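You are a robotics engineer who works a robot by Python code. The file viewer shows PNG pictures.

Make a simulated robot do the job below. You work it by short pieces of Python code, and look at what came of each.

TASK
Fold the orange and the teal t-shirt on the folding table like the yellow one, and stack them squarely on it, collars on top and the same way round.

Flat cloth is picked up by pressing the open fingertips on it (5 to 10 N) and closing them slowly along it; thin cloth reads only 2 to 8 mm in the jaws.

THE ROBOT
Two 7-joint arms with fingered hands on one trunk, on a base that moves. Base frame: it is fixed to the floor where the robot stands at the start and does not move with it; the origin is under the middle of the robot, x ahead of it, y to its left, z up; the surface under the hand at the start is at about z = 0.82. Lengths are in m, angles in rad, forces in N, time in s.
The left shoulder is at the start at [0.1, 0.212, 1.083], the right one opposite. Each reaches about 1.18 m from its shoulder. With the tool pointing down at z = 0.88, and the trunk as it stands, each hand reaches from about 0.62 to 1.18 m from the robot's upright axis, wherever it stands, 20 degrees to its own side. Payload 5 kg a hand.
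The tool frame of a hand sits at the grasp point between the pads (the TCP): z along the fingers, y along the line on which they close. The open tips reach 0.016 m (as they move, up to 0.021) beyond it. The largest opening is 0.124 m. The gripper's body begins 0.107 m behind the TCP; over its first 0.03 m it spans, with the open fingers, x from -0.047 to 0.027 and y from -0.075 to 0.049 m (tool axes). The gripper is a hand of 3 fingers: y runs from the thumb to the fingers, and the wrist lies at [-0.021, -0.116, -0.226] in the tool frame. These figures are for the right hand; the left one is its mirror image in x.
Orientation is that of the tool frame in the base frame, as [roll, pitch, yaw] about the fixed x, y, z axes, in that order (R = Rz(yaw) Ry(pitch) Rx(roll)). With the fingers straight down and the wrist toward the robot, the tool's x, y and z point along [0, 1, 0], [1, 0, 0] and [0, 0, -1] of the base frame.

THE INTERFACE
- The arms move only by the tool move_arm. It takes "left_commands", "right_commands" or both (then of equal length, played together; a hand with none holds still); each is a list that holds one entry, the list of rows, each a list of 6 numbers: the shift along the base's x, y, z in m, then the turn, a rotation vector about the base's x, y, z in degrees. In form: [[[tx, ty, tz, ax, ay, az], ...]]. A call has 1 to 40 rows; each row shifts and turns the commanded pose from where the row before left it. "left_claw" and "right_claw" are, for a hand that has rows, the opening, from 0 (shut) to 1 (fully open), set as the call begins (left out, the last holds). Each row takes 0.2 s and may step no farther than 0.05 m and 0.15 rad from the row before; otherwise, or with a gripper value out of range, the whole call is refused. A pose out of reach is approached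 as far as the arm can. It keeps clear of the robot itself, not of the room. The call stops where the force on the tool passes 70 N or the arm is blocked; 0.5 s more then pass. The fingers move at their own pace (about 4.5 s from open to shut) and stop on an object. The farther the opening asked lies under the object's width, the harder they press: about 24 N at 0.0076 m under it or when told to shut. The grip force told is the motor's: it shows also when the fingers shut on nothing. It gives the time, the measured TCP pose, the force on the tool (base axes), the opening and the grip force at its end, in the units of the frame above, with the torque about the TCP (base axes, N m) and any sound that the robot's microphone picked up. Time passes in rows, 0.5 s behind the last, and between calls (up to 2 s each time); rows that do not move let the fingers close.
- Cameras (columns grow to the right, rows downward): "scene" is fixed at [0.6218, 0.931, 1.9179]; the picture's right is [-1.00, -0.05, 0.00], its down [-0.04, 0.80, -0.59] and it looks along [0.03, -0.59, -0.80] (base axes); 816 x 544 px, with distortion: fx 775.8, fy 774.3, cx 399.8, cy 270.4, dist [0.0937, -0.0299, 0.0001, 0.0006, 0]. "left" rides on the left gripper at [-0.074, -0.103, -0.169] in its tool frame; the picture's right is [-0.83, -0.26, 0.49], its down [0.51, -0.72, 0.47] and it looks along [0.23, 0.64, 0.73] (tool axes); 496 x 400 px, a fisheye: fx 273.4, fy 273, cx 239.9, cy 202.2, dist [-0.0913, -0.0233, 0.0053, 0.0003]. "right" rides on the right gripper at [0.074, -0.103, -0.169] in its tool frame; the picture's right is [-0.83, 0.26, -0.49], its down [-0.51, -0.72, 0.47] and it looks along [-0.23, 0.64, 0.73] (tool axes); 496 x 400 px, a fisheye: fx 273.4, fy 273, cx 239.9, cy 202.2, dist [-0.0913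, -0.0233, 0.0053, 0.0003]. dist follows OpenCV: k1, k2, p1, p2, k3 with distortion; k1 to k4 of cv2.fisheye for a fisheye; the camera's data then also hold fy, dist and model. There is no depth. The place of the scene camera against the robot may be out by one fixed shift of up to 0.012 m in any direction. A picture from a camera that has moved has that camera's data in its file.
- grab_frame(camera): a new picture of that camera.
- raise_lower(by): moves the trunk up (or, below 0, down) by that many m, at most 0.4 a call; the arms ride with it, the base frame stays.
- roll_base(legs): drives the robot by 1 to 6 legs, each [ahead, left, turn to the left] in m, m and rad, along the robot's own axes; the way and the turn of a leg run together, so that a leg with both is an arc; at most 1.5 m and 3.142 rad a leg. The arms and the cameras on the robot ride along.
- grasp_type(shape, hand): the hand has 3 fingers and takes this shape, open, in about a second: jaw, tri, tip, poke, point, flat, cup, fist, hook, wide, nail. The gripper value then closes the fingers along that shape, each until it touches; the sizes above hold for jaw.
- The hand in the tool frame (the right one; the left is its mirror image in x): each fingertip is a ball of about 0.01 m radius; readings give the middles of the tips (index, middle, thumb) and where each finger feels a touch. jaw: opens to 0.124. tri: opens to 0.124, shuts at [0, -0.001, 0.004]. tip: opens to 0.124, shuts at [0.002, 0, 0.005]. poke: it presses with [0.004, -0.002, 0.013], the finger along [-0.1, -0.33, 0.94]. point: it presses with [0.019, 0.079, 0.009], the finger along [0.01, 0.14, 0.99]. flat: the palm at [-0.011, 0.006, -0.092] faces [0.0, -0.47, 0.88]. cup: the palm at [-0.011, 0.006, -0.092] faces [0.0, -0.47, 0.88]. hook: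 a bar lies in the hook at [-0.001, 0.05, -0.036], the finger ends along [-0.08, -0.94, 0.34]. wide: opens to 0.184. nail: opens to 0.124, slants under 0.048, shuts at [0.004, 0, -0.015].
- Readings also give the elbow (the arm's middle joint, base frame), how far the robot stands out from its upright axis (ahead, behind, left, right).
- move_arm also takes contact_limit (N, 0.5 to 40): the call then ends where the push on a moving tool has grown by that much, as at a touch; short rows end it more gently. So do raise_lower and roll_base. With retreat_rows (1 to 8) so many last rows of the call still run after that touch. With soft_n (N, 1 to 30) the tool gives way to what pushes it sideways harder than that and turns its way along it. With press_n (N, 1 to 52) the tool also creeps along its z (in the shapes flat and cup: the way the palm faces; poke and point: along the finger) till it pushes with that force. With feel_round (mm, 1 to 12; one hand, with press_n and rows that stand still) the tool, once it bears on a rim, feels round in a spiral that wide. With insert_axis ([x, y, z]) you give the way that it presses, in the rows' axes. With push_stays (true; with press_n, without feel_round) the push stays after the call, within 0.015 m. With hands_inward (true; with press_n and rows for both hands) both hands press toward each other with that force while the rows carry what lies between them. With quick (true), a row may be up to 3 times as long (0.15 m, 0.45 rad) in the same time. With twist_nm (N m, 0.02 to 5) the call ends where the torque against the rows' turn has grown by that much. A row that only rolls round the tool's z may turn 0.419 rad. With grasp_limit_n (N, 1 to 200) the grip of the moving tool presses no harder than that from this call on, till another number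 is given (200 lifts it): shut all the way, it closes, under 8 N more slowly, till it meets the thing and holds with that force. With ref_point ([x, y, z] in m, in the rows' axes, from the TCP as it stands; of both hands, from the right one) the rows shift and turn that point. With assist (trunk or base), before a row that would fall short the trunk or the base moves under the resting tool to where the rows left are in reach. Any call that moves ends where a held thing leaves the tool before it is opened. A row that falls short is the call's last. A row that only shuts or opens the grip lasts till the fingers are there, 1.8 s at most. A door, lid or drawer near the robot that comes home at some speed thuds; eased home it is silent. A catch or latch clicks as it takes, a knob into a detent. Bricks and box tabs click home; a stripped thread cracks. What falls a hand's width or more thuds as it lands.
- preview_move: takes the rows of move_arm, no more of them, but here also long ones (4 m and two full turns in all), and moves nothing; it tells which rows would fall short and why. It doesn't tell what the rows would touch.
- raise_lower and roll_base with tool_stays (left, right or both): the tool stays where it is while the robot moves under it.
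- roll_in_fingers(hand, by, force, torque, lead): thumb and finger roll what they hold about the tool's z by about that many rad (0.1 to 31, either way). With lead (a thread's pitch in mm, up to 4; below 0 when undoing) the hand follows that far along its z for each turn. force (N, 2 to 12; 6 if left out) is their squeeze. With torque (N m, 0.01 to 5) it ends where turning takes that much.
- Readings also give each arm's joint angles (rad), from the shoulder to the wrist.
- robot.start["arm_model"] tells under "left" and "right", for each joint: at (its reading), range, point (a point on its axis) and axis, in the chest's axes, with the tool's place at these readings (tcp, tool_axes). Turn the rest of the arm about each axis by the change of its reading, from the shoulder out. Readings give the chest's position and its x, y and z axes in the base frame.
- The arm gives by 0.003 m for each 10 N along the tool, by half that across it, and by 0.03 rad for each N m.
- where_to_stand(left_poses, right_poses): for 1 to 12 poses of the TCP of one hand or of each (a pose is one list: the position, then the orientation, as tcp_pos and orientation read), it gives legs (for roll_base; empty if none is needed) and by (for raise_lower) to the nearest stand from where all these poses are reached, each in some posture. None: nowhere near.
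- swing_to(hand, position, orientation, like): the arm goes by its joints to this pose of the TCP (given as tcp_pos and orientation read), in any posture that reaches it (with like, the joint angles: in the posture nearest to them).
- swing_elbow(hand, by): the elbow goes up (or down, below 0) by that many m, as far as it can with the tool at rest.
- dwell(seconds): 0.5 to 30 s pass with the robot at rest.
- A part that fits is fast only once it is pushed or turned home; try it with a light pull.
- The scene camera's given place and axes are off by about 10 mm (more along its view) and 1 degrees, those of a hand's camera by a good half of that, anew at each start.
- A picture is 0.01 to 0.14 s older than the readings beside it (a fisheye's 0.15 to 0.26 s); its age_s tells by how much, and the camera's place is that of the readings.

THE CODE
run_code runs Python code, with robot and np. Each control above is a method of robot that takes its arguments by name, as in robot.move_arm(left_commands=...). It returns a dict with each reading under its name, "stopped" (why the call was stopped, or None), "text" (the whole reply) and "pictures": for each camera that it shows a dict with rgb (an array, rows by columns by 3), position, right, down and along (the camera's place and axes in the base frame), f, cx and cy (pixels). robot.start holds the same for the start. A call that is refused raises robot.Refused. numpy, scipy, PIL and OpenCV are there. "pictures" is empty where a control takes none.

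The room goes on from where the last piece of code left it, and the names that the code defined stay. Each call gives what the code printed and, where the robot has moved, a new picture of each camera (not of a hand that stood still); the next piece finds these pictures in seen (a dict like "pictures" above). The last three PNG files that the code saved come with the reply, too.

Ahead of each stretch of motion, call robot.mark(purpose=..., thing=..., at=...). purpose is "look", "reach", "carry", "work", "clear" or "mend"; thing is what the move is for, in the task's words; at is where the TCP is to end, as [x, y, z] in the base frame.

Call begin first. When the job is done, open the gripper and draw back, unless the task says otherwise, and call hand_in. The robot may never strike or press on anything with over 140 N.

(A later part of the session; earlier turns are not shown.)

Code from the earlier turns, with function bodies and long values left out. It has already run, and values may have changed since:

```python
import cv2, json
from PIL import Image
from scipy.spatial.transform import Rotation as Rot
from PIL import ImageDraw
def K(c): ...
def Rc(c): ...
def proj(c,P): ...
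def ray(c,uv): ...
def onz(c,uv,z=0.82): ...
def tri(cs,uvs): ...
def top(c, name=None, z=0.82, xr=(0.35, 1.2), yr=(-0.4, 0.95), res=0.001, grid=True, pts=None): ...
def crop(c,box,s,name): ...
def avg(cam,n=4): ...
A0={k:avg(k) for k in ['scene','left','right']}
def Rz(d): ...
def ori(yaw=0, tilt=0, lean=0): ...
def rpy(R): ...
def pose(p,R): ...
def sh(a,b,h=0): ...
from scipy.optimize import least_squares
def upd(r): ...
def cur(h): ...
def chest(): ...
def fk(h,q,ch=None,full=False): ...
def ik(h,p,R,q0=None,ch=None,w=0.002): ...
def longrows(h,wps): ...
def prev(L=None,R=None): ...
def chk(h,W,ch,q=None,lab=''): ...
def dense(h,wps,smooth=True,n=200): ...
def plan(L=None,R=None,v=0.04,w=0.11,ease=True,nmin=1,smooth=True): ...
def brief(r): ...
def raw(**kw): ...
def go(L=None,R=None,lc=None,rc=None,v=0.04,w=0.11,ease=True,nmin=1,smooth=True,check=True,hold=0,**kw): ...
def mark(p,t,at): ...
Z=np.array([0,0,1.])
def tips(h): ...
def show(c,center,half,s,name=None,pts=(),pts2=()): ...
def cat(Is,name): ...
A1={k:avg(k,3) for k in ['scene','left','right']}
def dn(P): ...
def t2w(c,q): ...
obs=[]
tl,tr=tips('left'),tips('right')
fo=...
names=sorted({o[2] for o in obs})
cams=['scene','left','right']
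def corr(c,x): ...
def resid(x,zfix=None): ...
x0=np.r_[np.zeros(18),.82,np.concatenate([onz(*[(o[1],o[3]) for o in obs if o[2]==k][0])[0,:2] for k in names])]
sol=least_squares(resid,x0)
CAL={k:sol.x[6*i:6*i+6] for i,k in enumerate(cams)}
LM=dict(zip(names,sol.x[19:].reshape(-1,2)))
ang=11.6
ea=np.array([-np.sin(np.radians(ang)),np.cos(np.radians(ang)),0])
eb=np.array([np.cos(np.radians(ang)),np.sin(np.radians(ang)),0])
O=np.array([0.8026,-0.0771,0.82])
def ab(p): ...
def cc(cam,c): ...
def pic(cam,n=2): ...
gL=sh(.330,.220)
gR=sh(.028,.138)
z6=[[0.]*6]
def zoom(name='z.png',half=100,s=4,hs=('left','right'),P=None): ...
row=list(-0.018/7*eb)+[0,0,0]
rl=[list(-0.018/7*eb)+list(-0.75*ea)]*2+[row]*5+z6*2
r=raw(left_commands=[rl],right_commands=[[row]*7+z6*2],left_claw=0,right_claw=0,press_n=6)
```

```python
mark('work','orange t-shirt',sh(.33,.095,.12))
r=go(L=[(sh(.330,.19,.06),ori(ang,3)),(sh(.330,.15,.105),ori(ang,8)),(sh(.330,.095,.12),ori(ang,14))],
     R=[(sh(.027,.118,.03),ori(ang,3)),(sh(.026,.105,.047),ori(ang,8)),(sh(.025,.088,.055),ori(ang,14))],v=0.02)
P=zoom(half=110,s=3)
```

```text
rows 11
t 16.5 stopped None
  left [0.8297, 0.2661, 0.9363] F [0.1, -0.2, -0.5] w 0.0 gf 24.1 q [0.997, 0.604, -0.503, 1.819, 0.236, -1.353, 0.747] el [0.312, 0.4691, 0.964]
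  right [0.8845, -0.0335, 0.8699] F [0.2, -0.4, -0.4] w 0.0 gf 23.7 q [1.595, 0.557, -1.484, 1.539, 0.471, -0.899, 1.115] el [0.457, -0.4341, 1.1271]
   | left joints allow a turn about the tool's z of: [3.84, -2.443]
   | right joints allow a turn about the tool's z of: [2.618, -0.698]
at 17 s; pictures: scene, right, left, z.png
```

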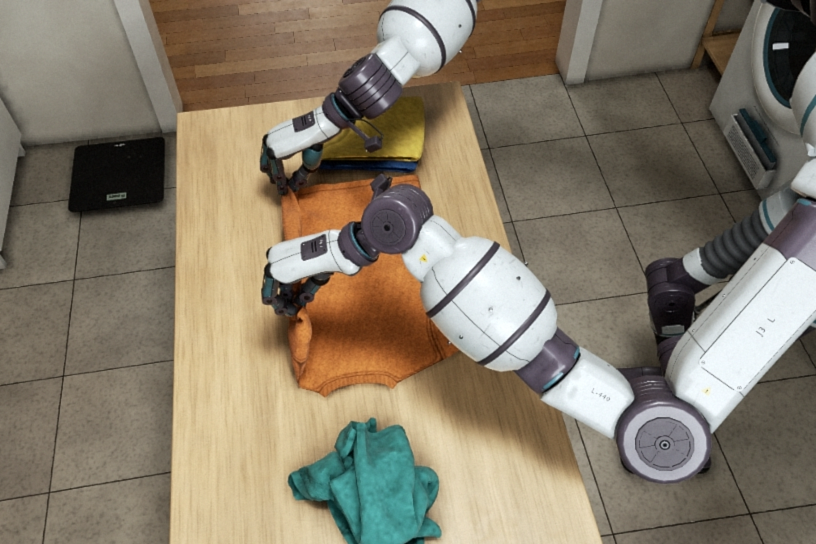

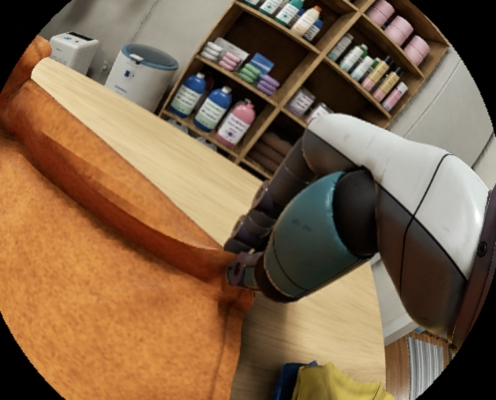

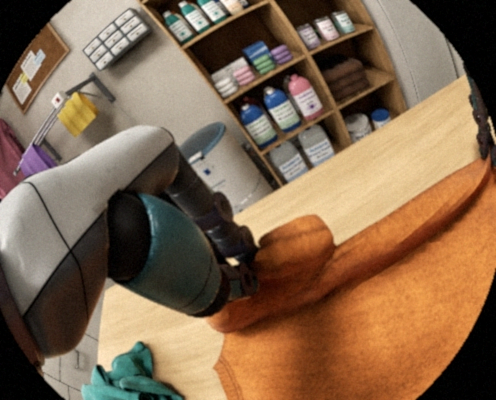

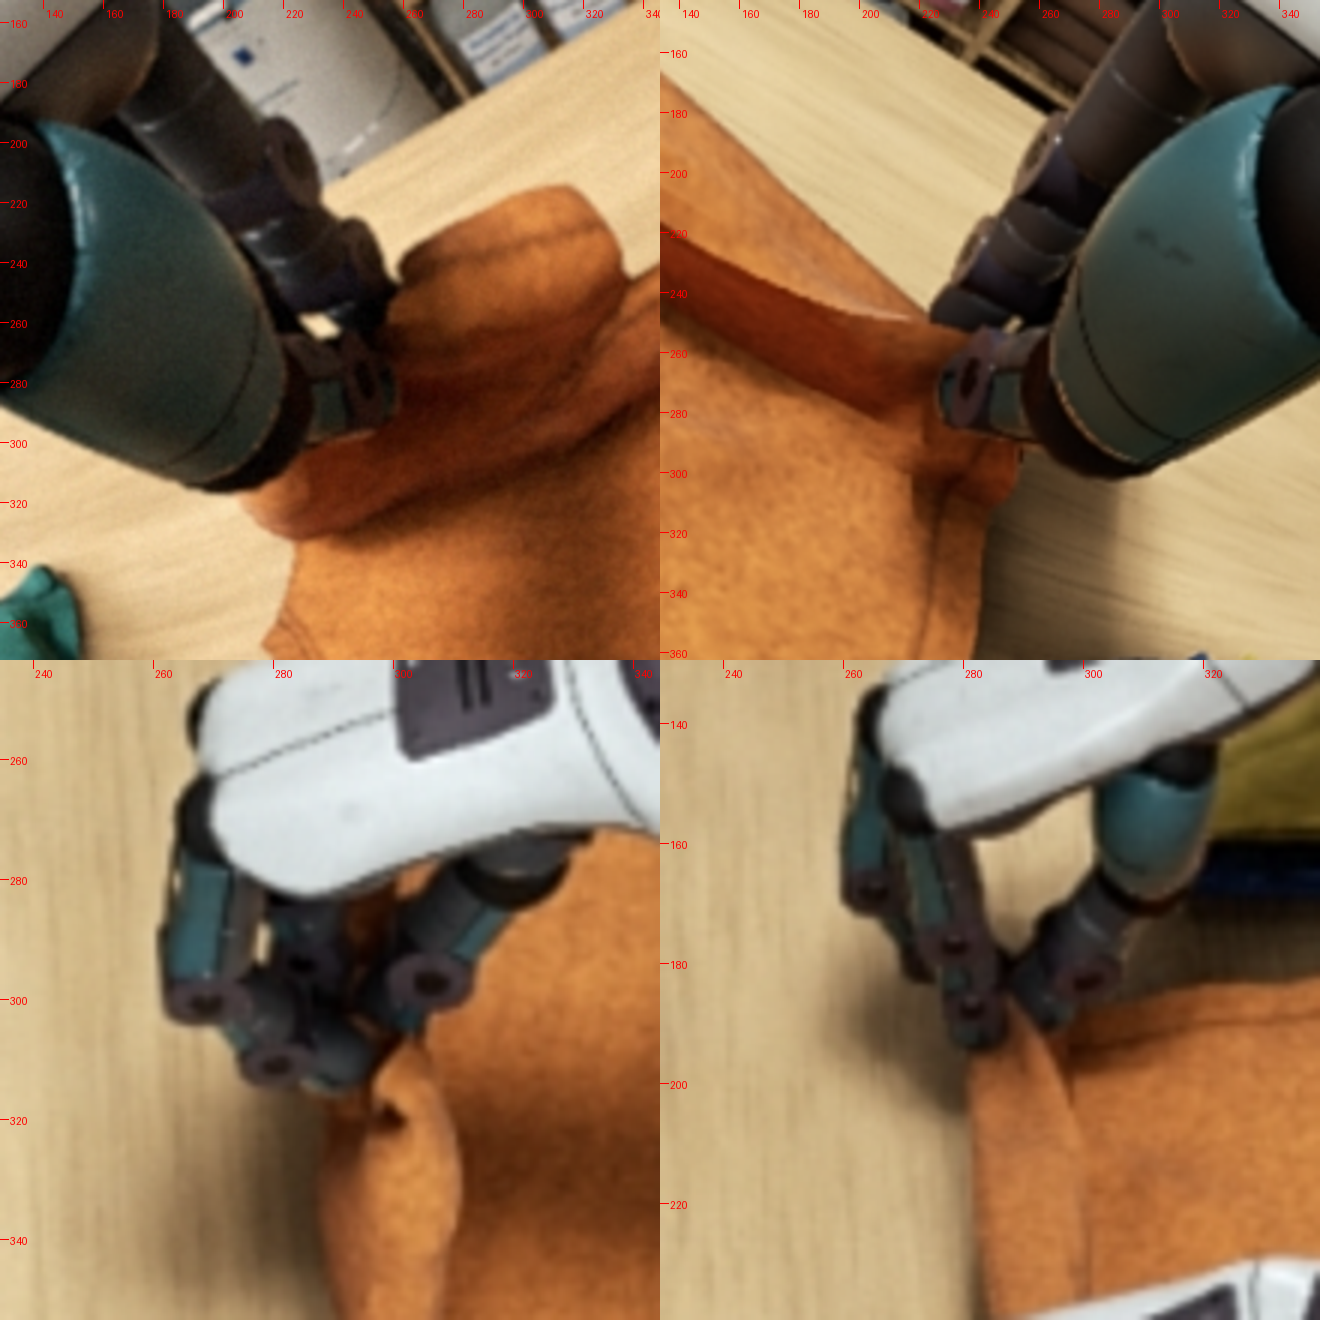

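```python
def topsh(c,name=None,h=0.002,ar=(-0.08,0.55),br=(-0.3,0.3),res=0.0006,pts=()):
    A=np.arange(ar[1],ar[0],-res);B=np.arange(br[1],br[0],-res);AA,BB=np.meshgrid(A,B)
    W=O+AA.reshape(-1,1)*ea+BB.reshape(-1,1)*eb+h*Z
    uv=proj(c,W).astype(np.float32);o=cv2.remap(c['rgb'],uv[:,0].reshape(AA.shape),uv[:,1].reshape(AA.shape),cv2.INTER_CUBIC)
    I=Image.fromarray(o);D=ImageDraw.Draw(I,'RGBA')
    for b in np.arange(np.ceil(br[0]*20)/20,br[1],0.05):
        q=(br[1]-b)/res;D.line([(0,q),(I.width,q)],fill=(255,255,255,50));D.text((2,q),'%.2f'%b,fill=(255,0,0,255))
    for a in np.arange(np.ceil(ar[0]*20)/20,ar[1],0.05):
        q=(ar[1]-a)/res;D.line([(q,0),(q,I.height)],fill=(255,255,255,50));D.text((q+2,2),'%.2f'%a,fill=(255,0,0,255))
    for p in pts:
        a,b,_=ab(p);q=(ar[1]-a)/res;r_=(br[1]-b)/res;D.ellipse([q-4,r_-4,q+4,r_+4],outline=(0,0,255,255),width=2)
    if name: I.save(name)
    return I
topsh(P['scene'],'a.png',pts=[cur('left')[0],cur('right')[0]])
cat([Image.fromarray(P[h]['rgb']).resize((992,800),Image.BICUBIC) for h in('left','right')],'b.png')
```

```text
at 17 s; pictures: a.png, b.png
```

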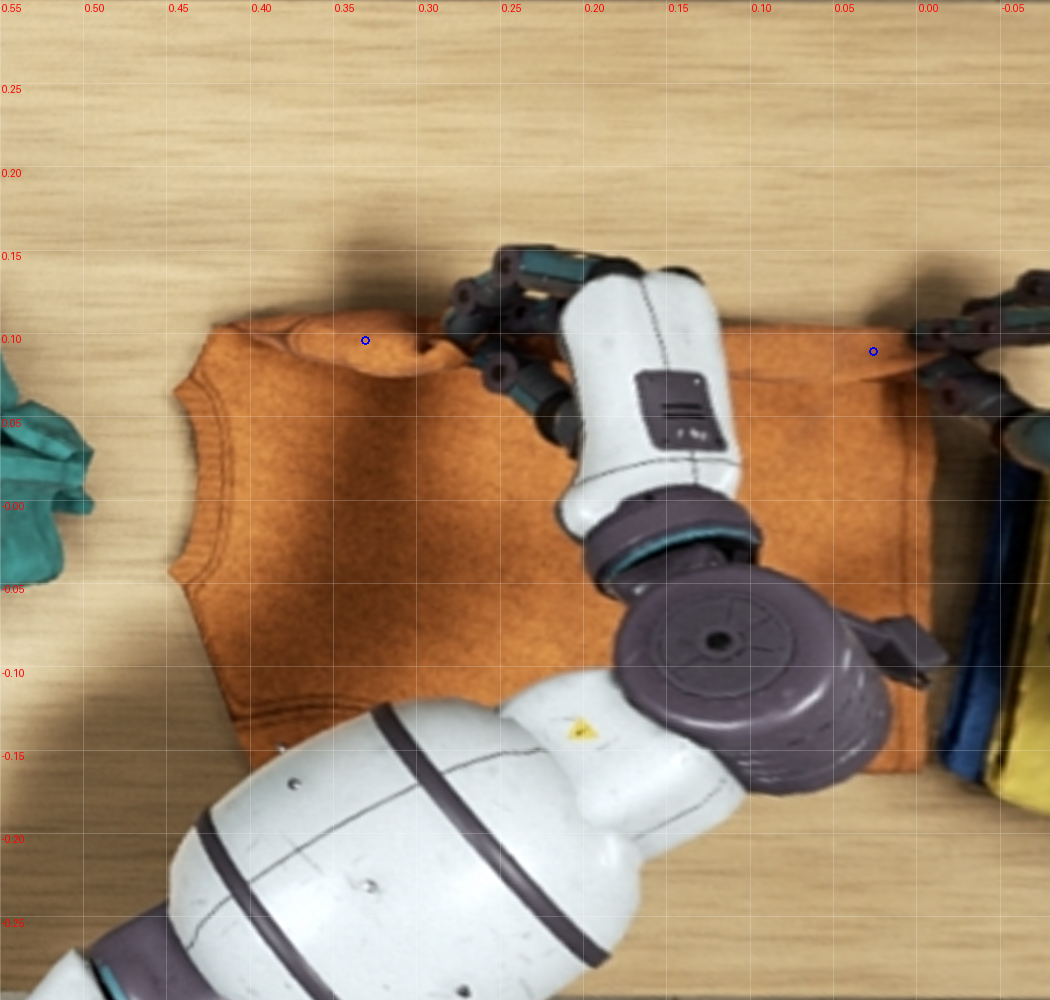

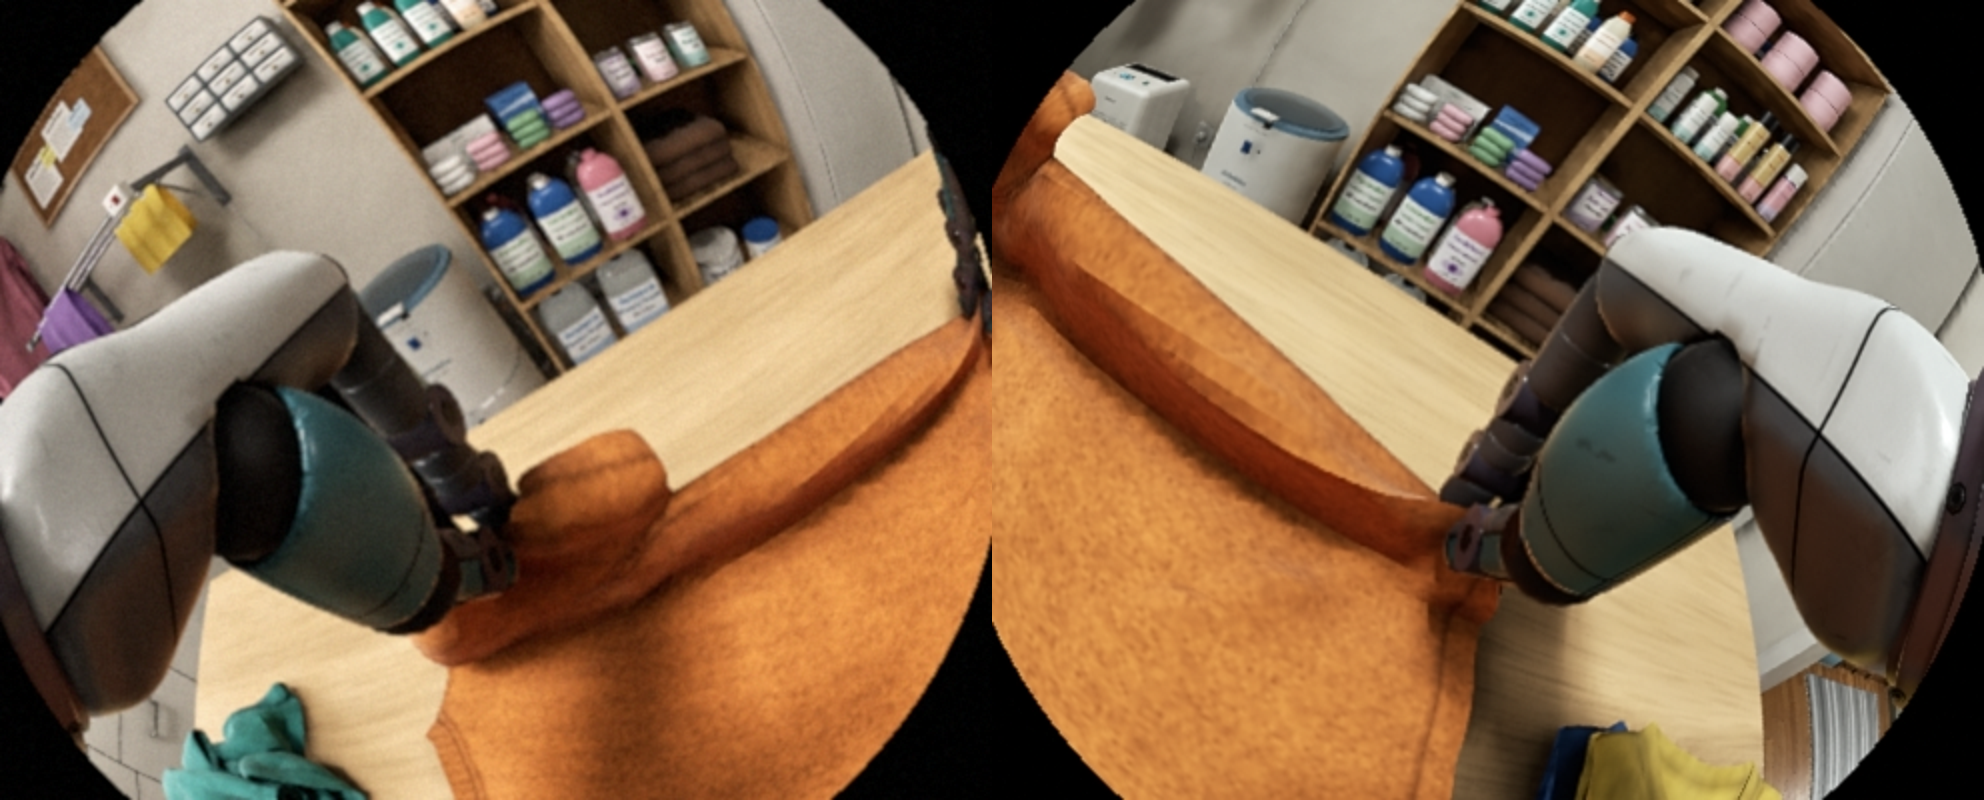

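```python
mark('work','orange t-shirt',sh(.33,-.035,.035))
r=go(L=[(sh(.330,.04,.108),ori(ang,20)),(sh(.330,-.01,.072),ori(ang,26)),(sh(.330,-.032,.035),ori(ang,30))],
     R=[(sh(.024,.068,.05),ori(ang,20)),(sh(.024,.05,.04),ori(ang,26)),(sh(.024,.04,.03),ori(ang,30))],v=0.02)
def look(h=0.008,n=2):
    P={k:pic(k,n) for k in cams}
    topsh(P['scene'],'a.png',h=h,pts=[cur('left')[0],cur('right')[0]])
    cat([Image.fromarray(P[k]['rgb']).resize((992,800),Image.BICUBIC) for k in('left','right')],'b.png');return P
P=look()
```

```text
rows 11
t 19.4 stopped None
  left [0.7044, 0.2398, 0.8556] F [0.3, -0.5, -0.2] w 0.0 gf 23.5 q [0.574, 0.667, -0.522, 2.107, -0.283, -1.138, 1.038] el [0.1558, 0.494, 0.905]
  right [0.8364, -0.0462, 0.8508] F [-0.2, -1.3, -0.6] w 0.0 gf 23.4 q [1.386, 0.66, -1.414, 1.737, -0.086, -0.88, 1.407] el [0.3959, -0.4769, 1.063]
   | left joints allow a turn about the tool's z of: [5.061, -2.443]
   | right joints allow a turn about the tool's z of: [2.967, -5.76]
at 20 s; pictures: scene, right, left, a.png, b.png
```

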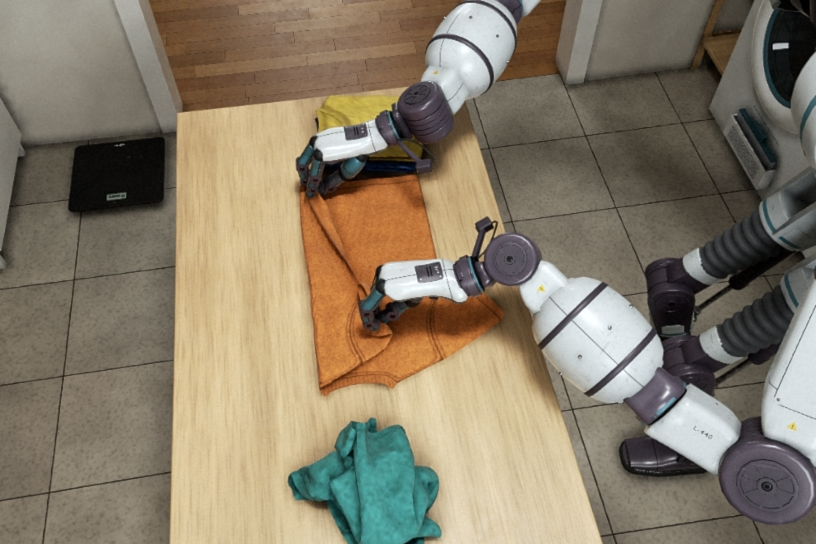

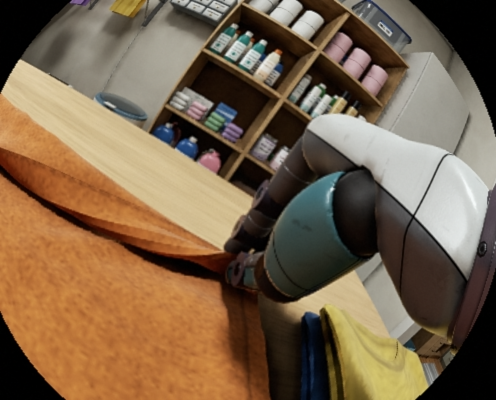

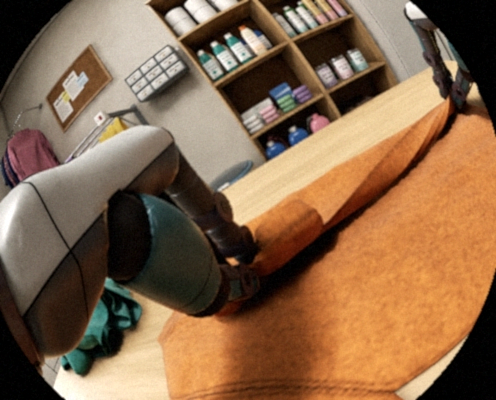

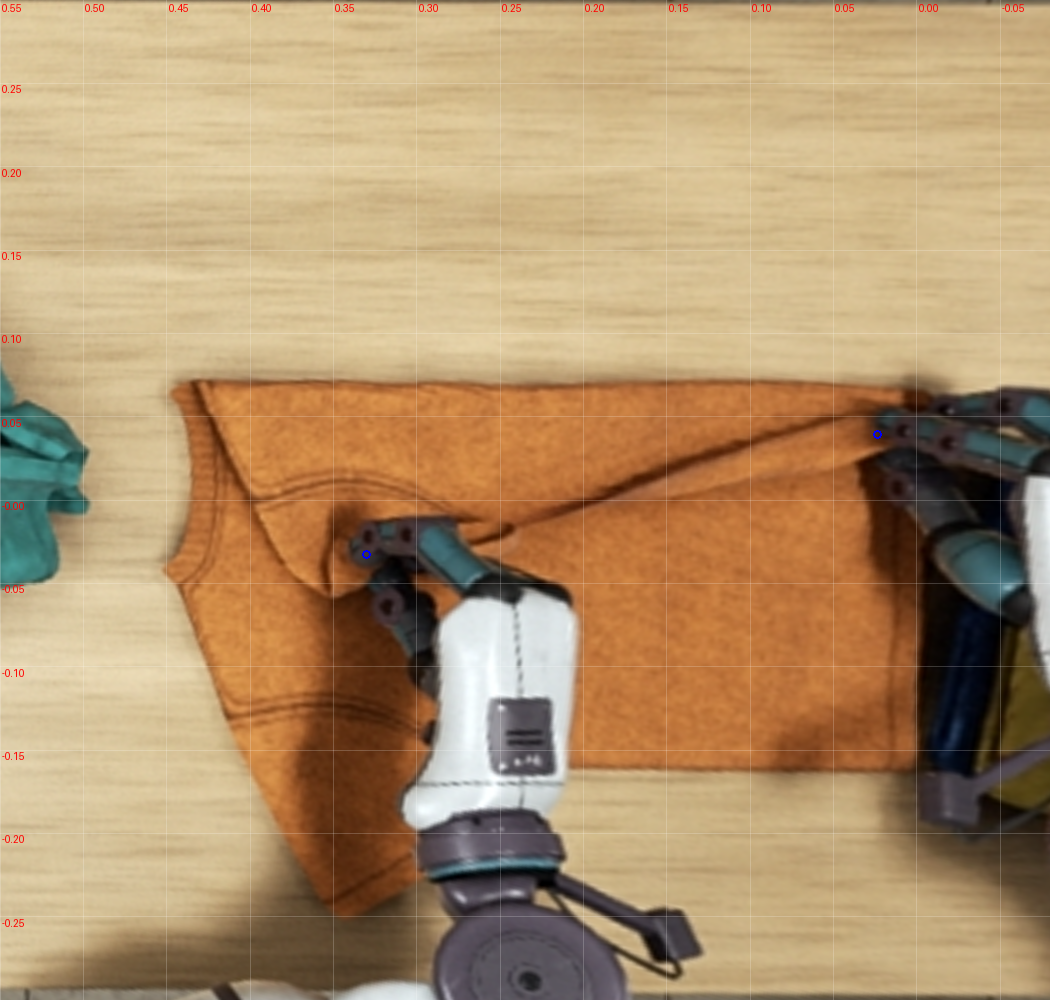

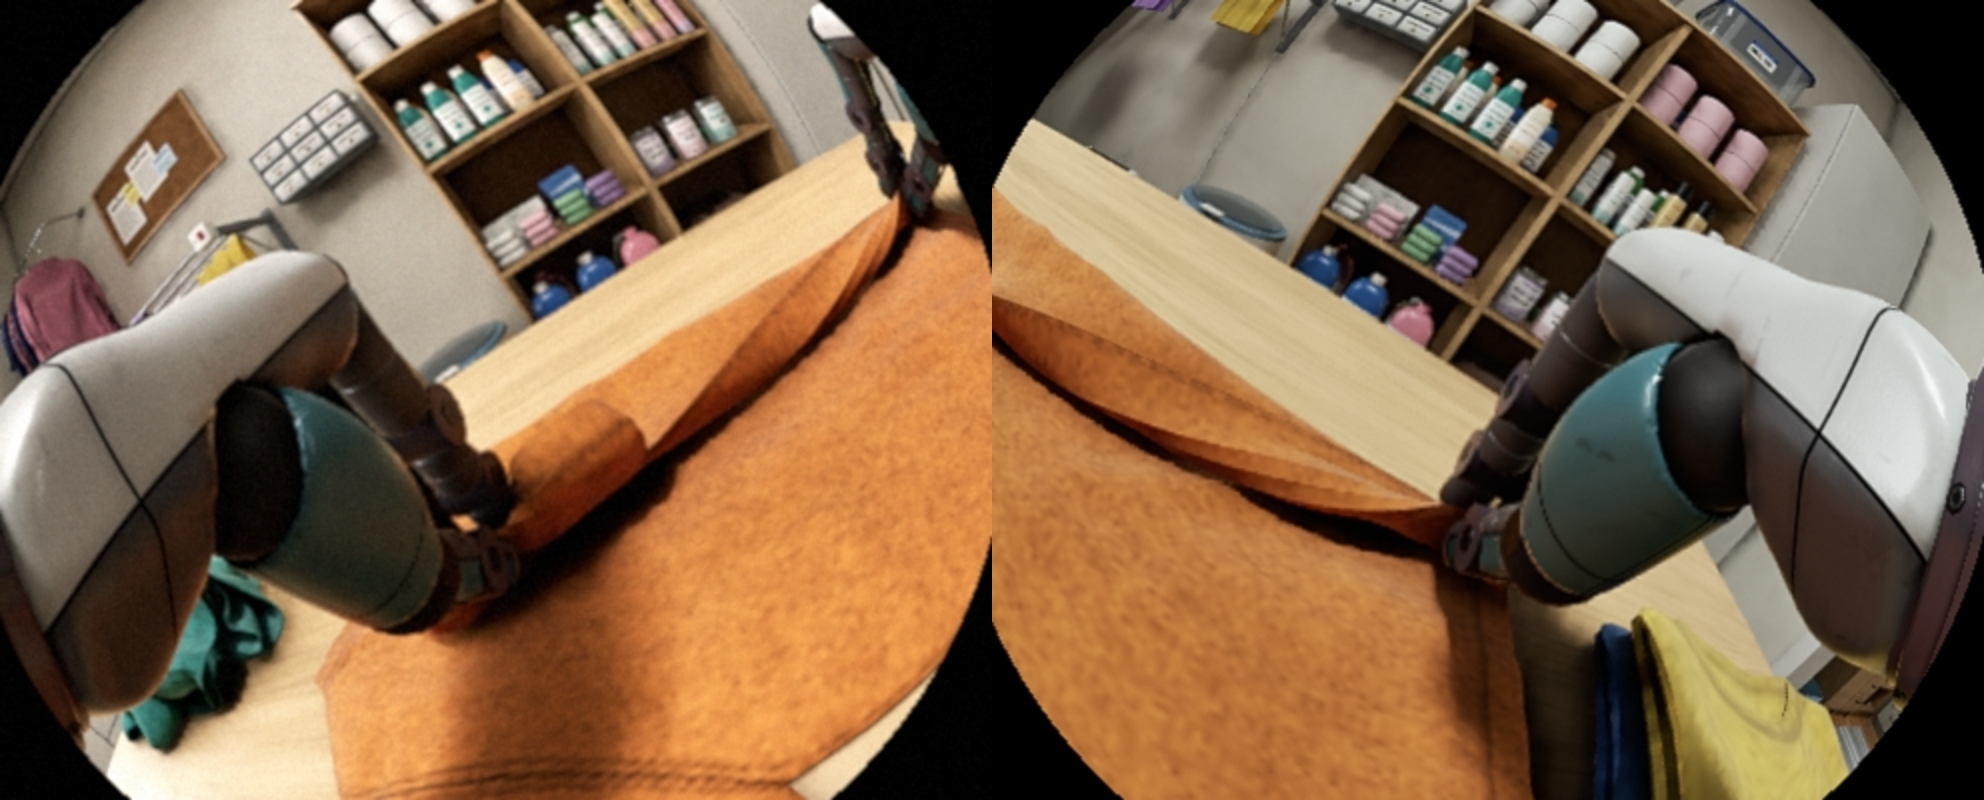

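```python
mark('mend','orange t-shirt',sh(.33,.008,.035))
r=go(L=[(sh(.330,-.005,.065),ori(ang,31)),(sh(.330,.014,.062),ori(ang,32)),(sh(.330,.008,.036),ori(ang,33))],
     R=[(sh(.024,.058,.042),ori(ang,31)),(sh(.024,.072,.042),ori(ang,32)),(sh(.024,.070,.032),ori(ang,33))],v=0.015)
P=look()
```

```text
rows 8
t 22.3 stopped None
  left [0.7442, 0.2482, 0.8552] F [0.0, -0.3, -0.5] w 0.0 gf 24.2 q [0.614, 0.642, -0.517, 2.016, -0.309, -1.054, 1.049] el [0.173, 0.484, 0.9031]
  right [0.8666, -0.0388, 0.8515] F [-0.1, -1.7, -0.7] w 0.0 gf 24.1 q [1.377, 0.618, -1.395, 1.655, -0.154, -0.824, 1.442] el [0.4029, -0.4601, 1.0549]
   | left joints allow a turn about the tool's z of: [5.061, -2.793]
   | right joints allow a turn about the tool's z of: [3.142, -5.76]
at 22 s; pictures: scene, right, left, a.png, b.png
```

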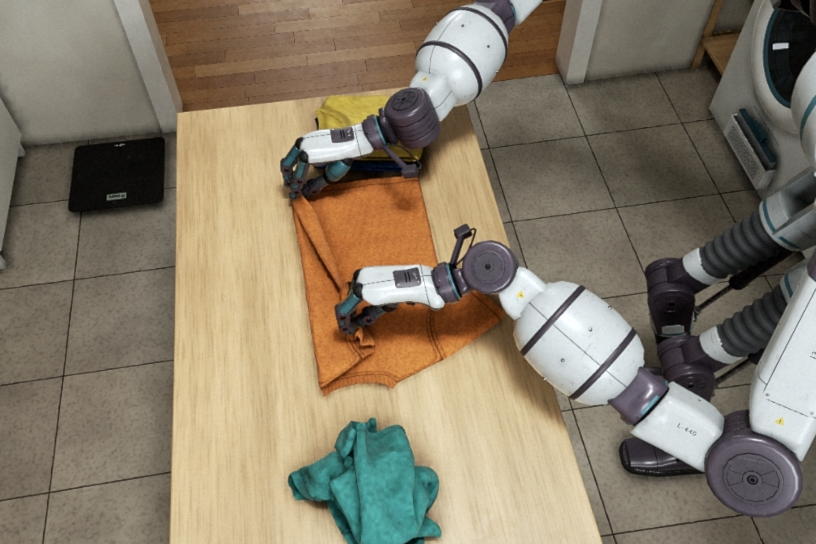

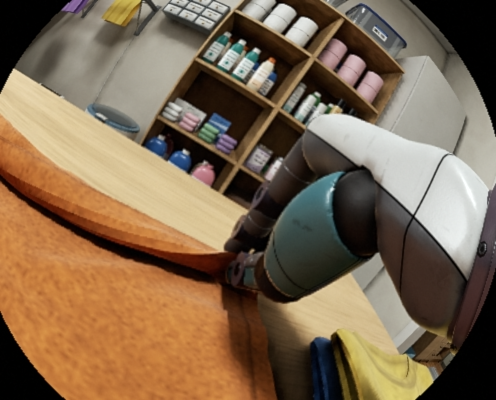

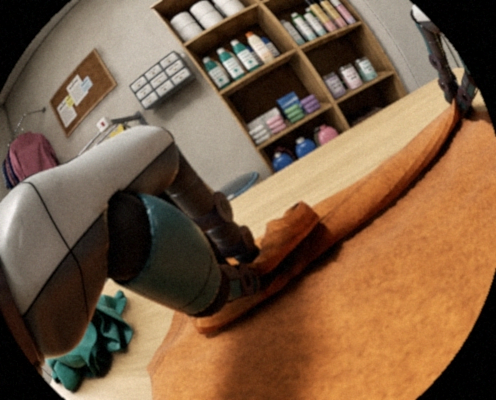

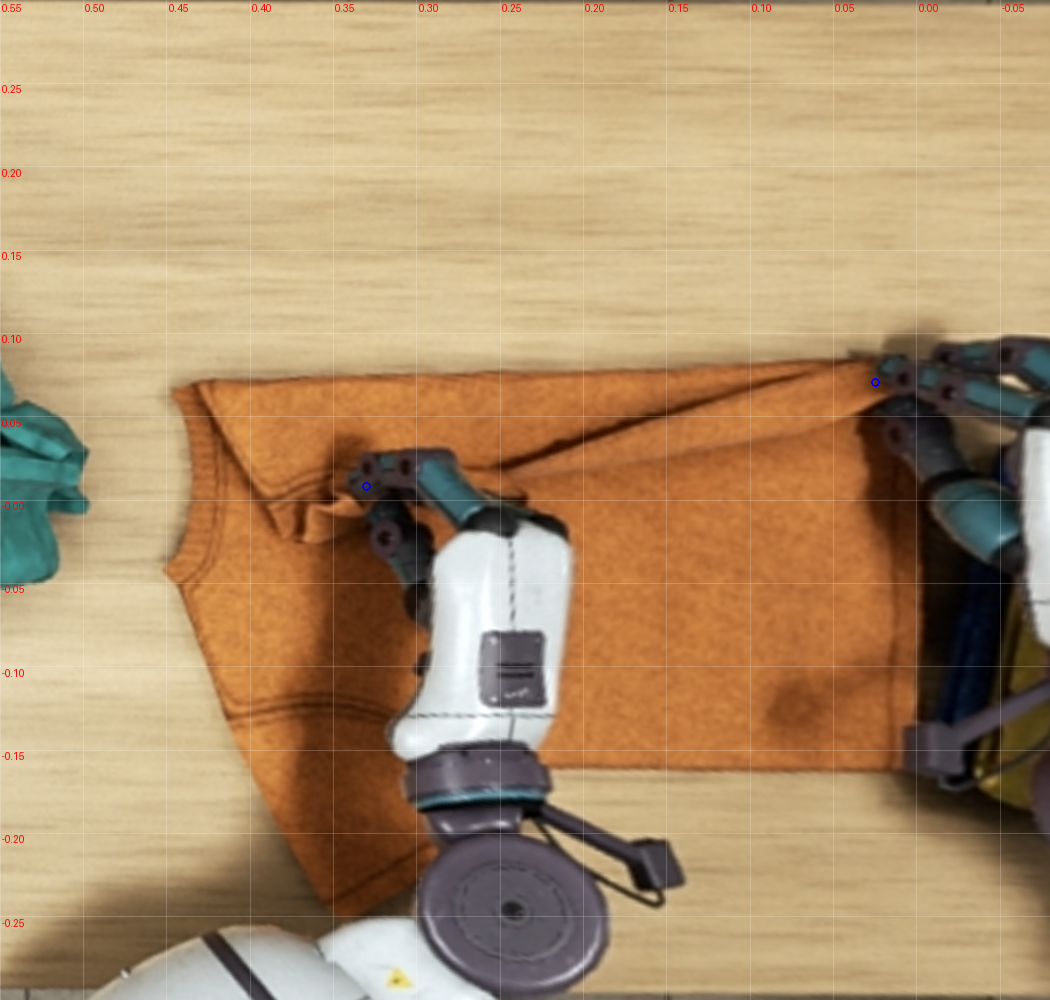

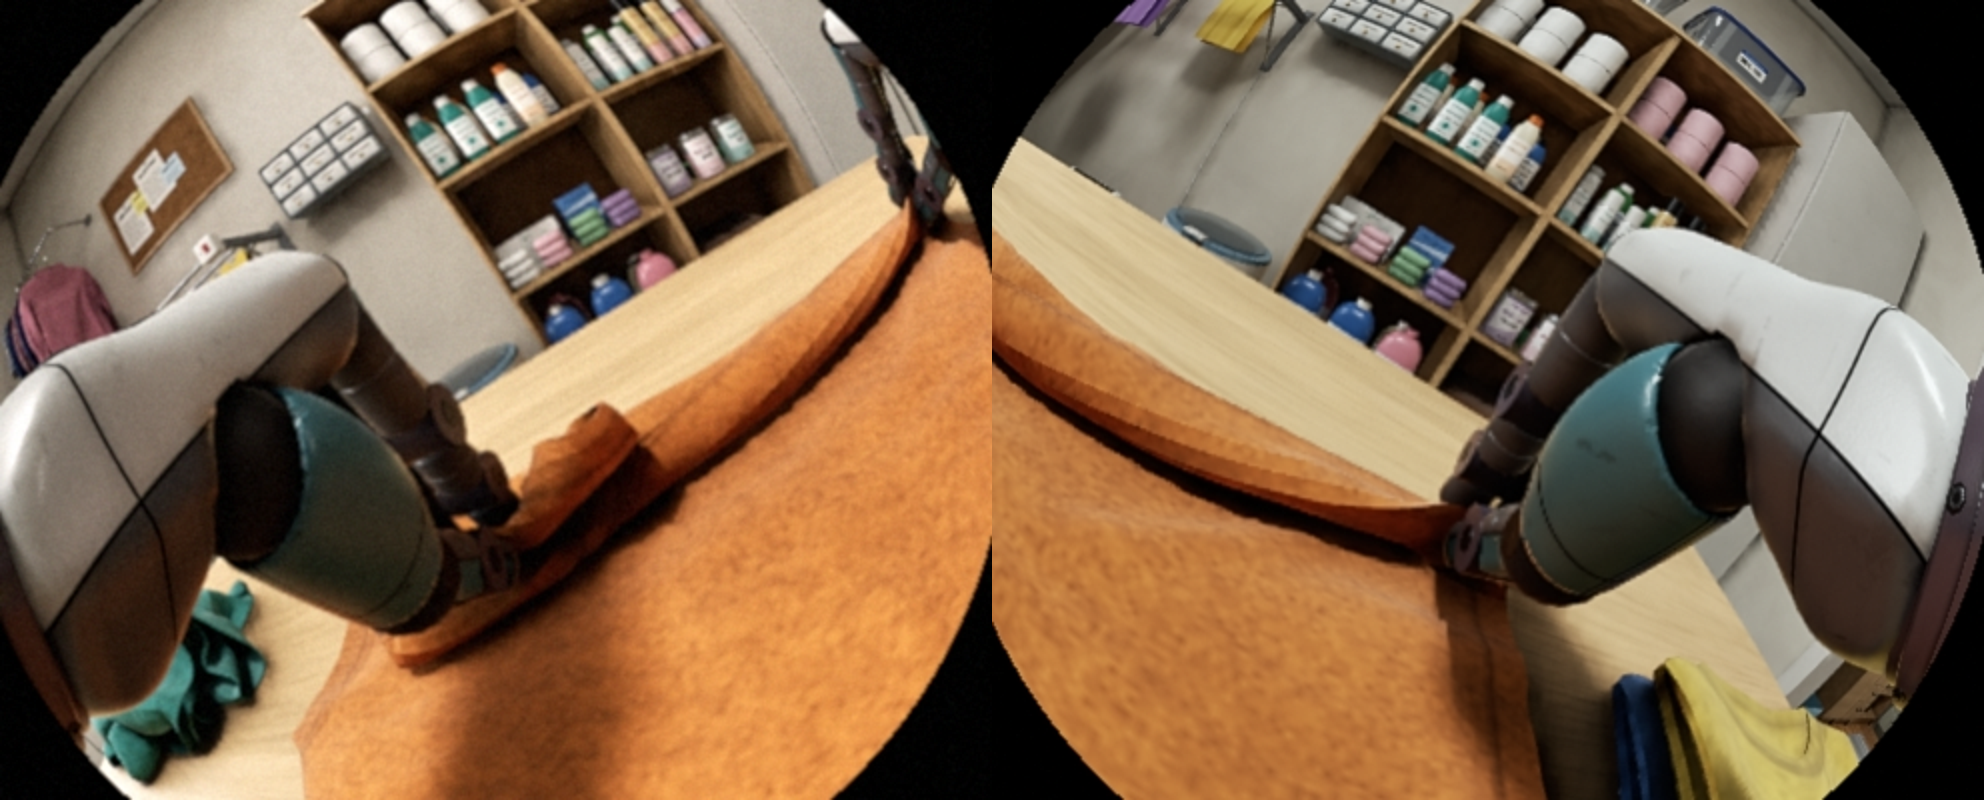

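```python
mark('mend','orange t-shirt',sh(.335,.012,.036))
r=go(L=[(sh(.332,.04,.095),ori(ang,33)),(sh(.335,.105,.118),ori(ang,33)),(sh(.337,.06,.105),ori(ang,33)),(sh(.337,.022,.07),ori(ang,33)),(sh(.337,.008,.036),ori(ang,33))],
     R=[(sh(.024,.078,.045),ori(ang,33)),(sh(.024,.088,.052),ori(ang,33)),(sh(.024,.076,.048),ori(ang,33)),(sh(.024,.067,.04),ori(ang,33)),(sh(.024,.064,.032),ori(ang,33))],v=0.02)
P=look()
```

```text
rows 16
t 25.9 stopped None
  left [0.7429, 0.2543, 0.8558] F [0.3, -0.6, -0.2] w 0.0 gf 24.3 q [0.614, 0.658, -0.517, 2.021, -0.309, -1.052, 1.056] el [0.172, 0.4899, 0.9061]
  right [0.8609, -0.0415, 0.8517] F [-0.2, -1.6, -0.2] w 0.0 gf 24.1 q [1.382, 0.632, -1.403, 1.674, -0.148, -0.827, 1.435] el [0.4009, -0.4662, 1.057]
   | left joints allow a turn about the tool's z of: [5.061, -2.793]
   | right joints allow a turn about the tool's z of: [3.142, -5.76]
at 26 s; pictures: scene, right, left, a.png, b.png
```

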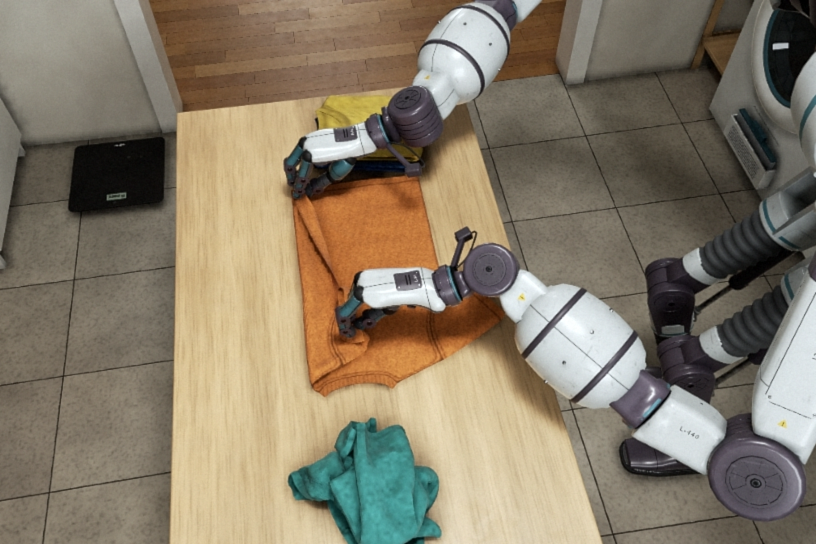

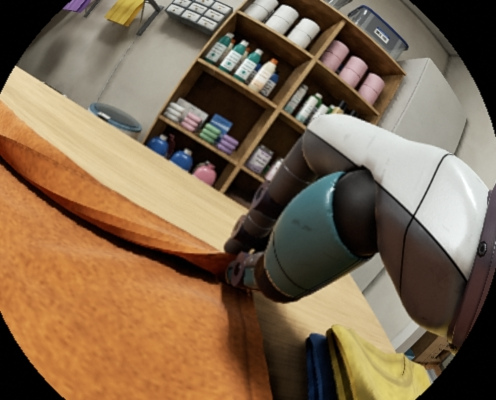

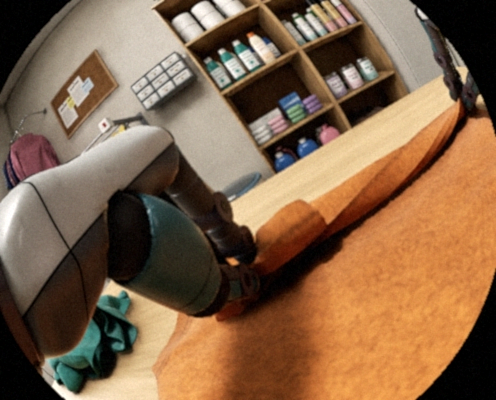

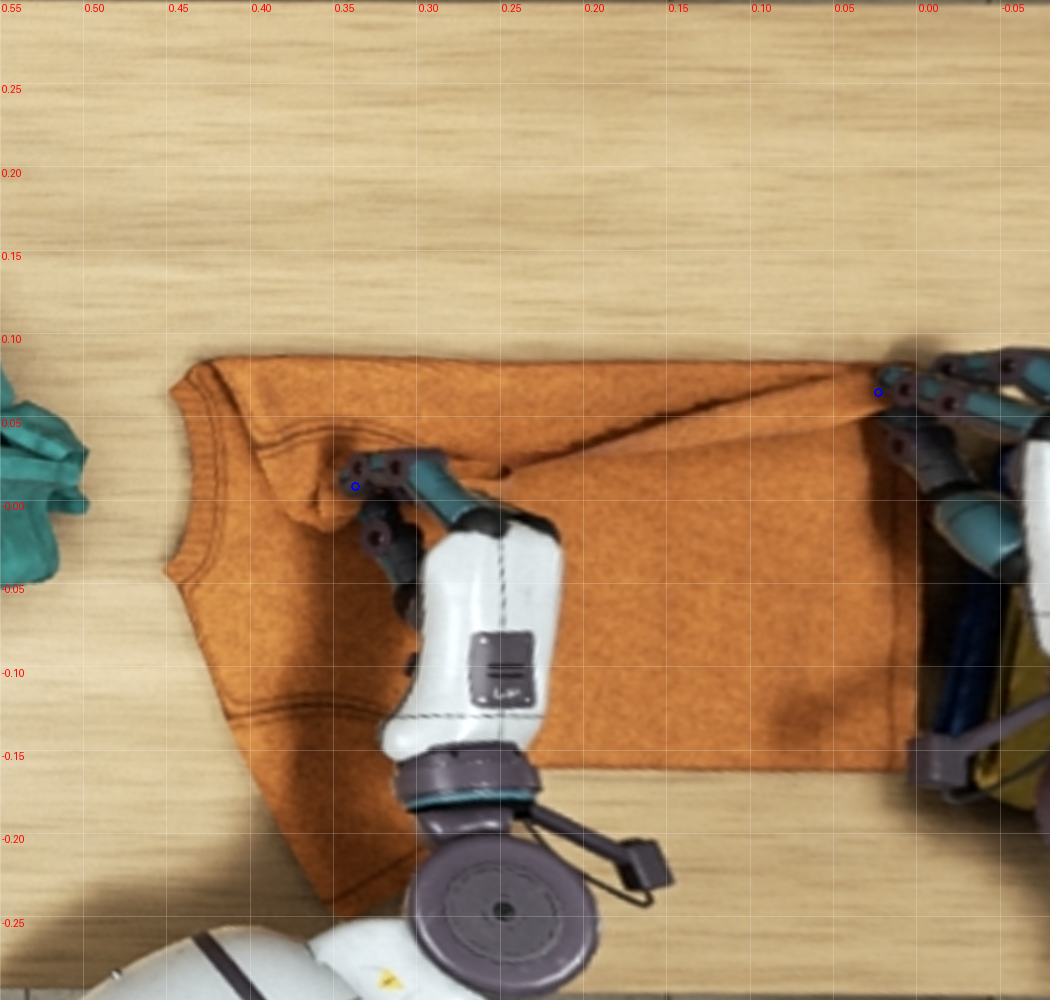

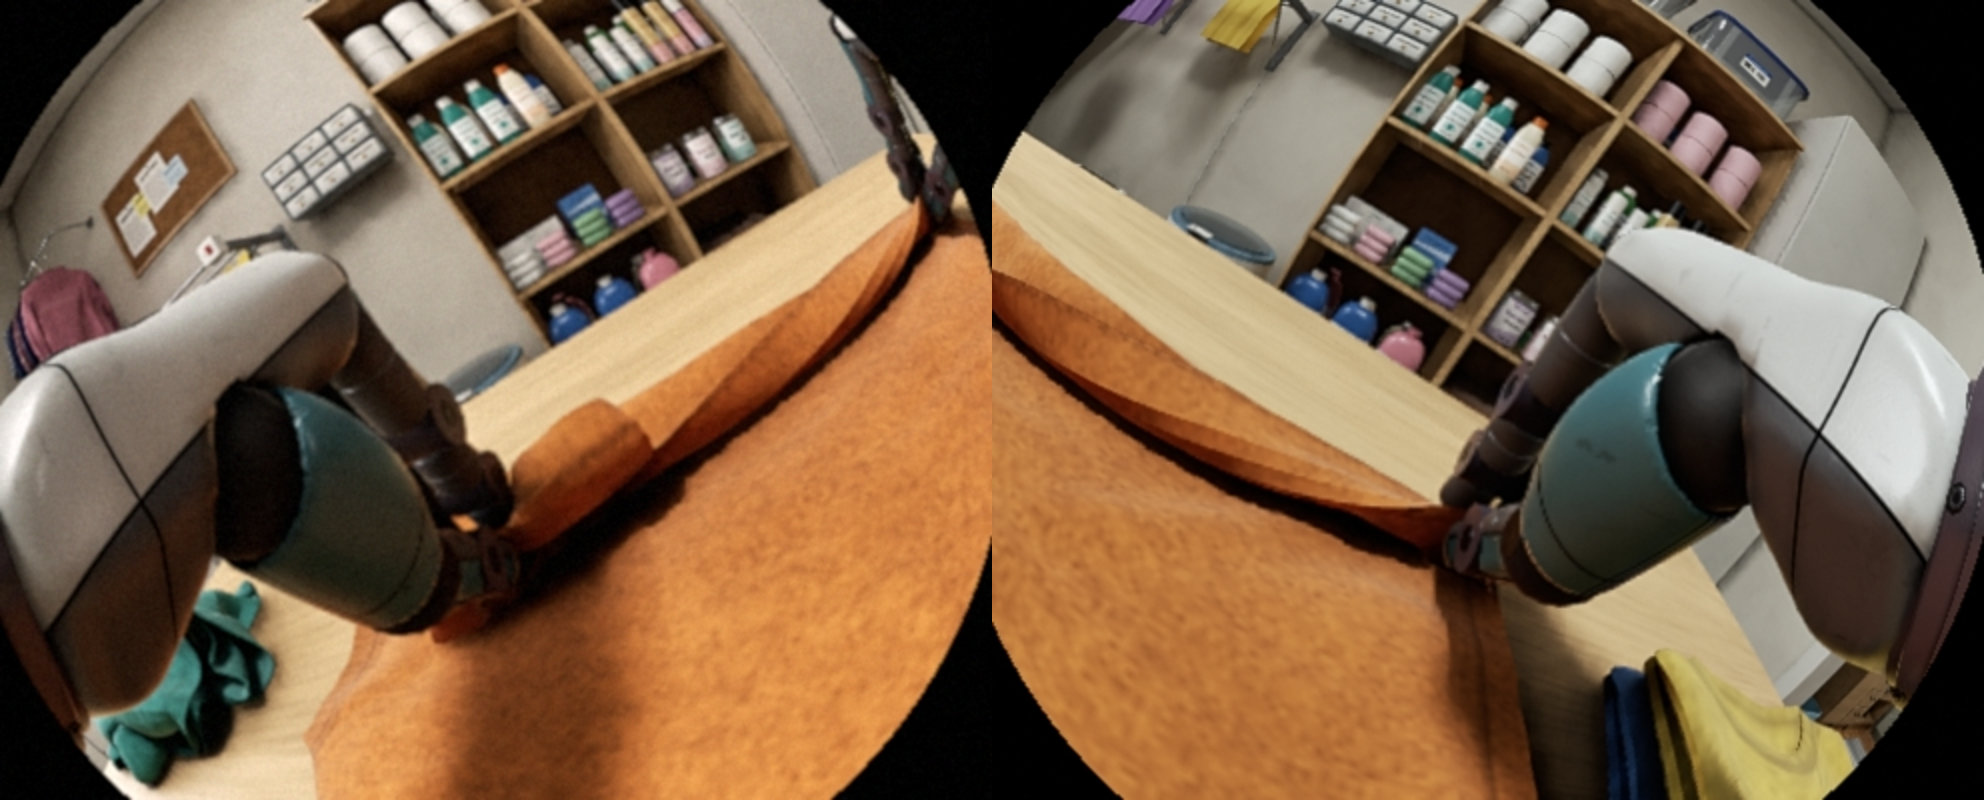

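```python
mark('clear','orange t-shirt',sh(.337,-.10,.10))
r=go(L=[(sh(.337,-.004,.038),ori(ang,24))],R=[(sh(.024,.052,.035),ori(ang,24))],lc=.3,rc=.3,nmin=5,ease=False)
r=go(L=[(sh(.337,-.035,.034),ori(ang,12)),(sh(.337,-.075,.04),ori(ang,5)),(sh(.337,-.13,.10),ori(ang,0))],
     R=[(sh(.024,.02,.031),ori(ang,12)),(sh(.024,-.02,.036),ori(ang,5)),(sh(.03,-.07,.10),ori(ang,0))],v=0.025)
P=look()
```

```text
rows 5
t 27.7 stopped None
  left [0.731, 0.2522, 0.8583] F [0.2, -0.2, -0.5] w 0.0382 gf 0.0 q [0.668, 0.677, -0.517, 2.046, -0.099, -1.183, 0.967] el [0.191, 0.4981, 0.919]
  right [0.8485, -0.043, 0.8548] F [0.1, -1.5, -0.5] w 0.0369 gf 0.1 q [1.473, 0.637, -1.459, 1.691, 0.119, -0.885, 1.319] el [0.418, -0.4678, 1.089]
   | left joints allow a turn about the tool's z of: [4.887, -2.443]
   | right joints allow a turn about the tool's z of: [2.269, -5.934]
rows 9
t 30.3 stopped None
  left [0.607, 0.2269, 0.9199] F [0.1, 0.0, -0.3] w 0.0382 gf 0.1 q [0.761, 0.712, -0.45, 2.283, 0.372, -1.735, 0.895] el [0.2211, 0.5121, 0.9428]
  right [0.7279, -0.062, 0.9205] F [0.1, -0.1, 0.0] w 0.0369 gf 0.2 q [1.667, 0.73, -1.482, 1.93, 0.744, -1.21, 1.114] el [0.4239, -0.504, 1.1681]
   | left joints allow a turn about the tool's z of: [4.363, -0.349]
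   | right joints allow a turn about the tool's z of: [2.094, -3.84]
at 30 s; pictures: scene, right, left, a.png, b.png
```

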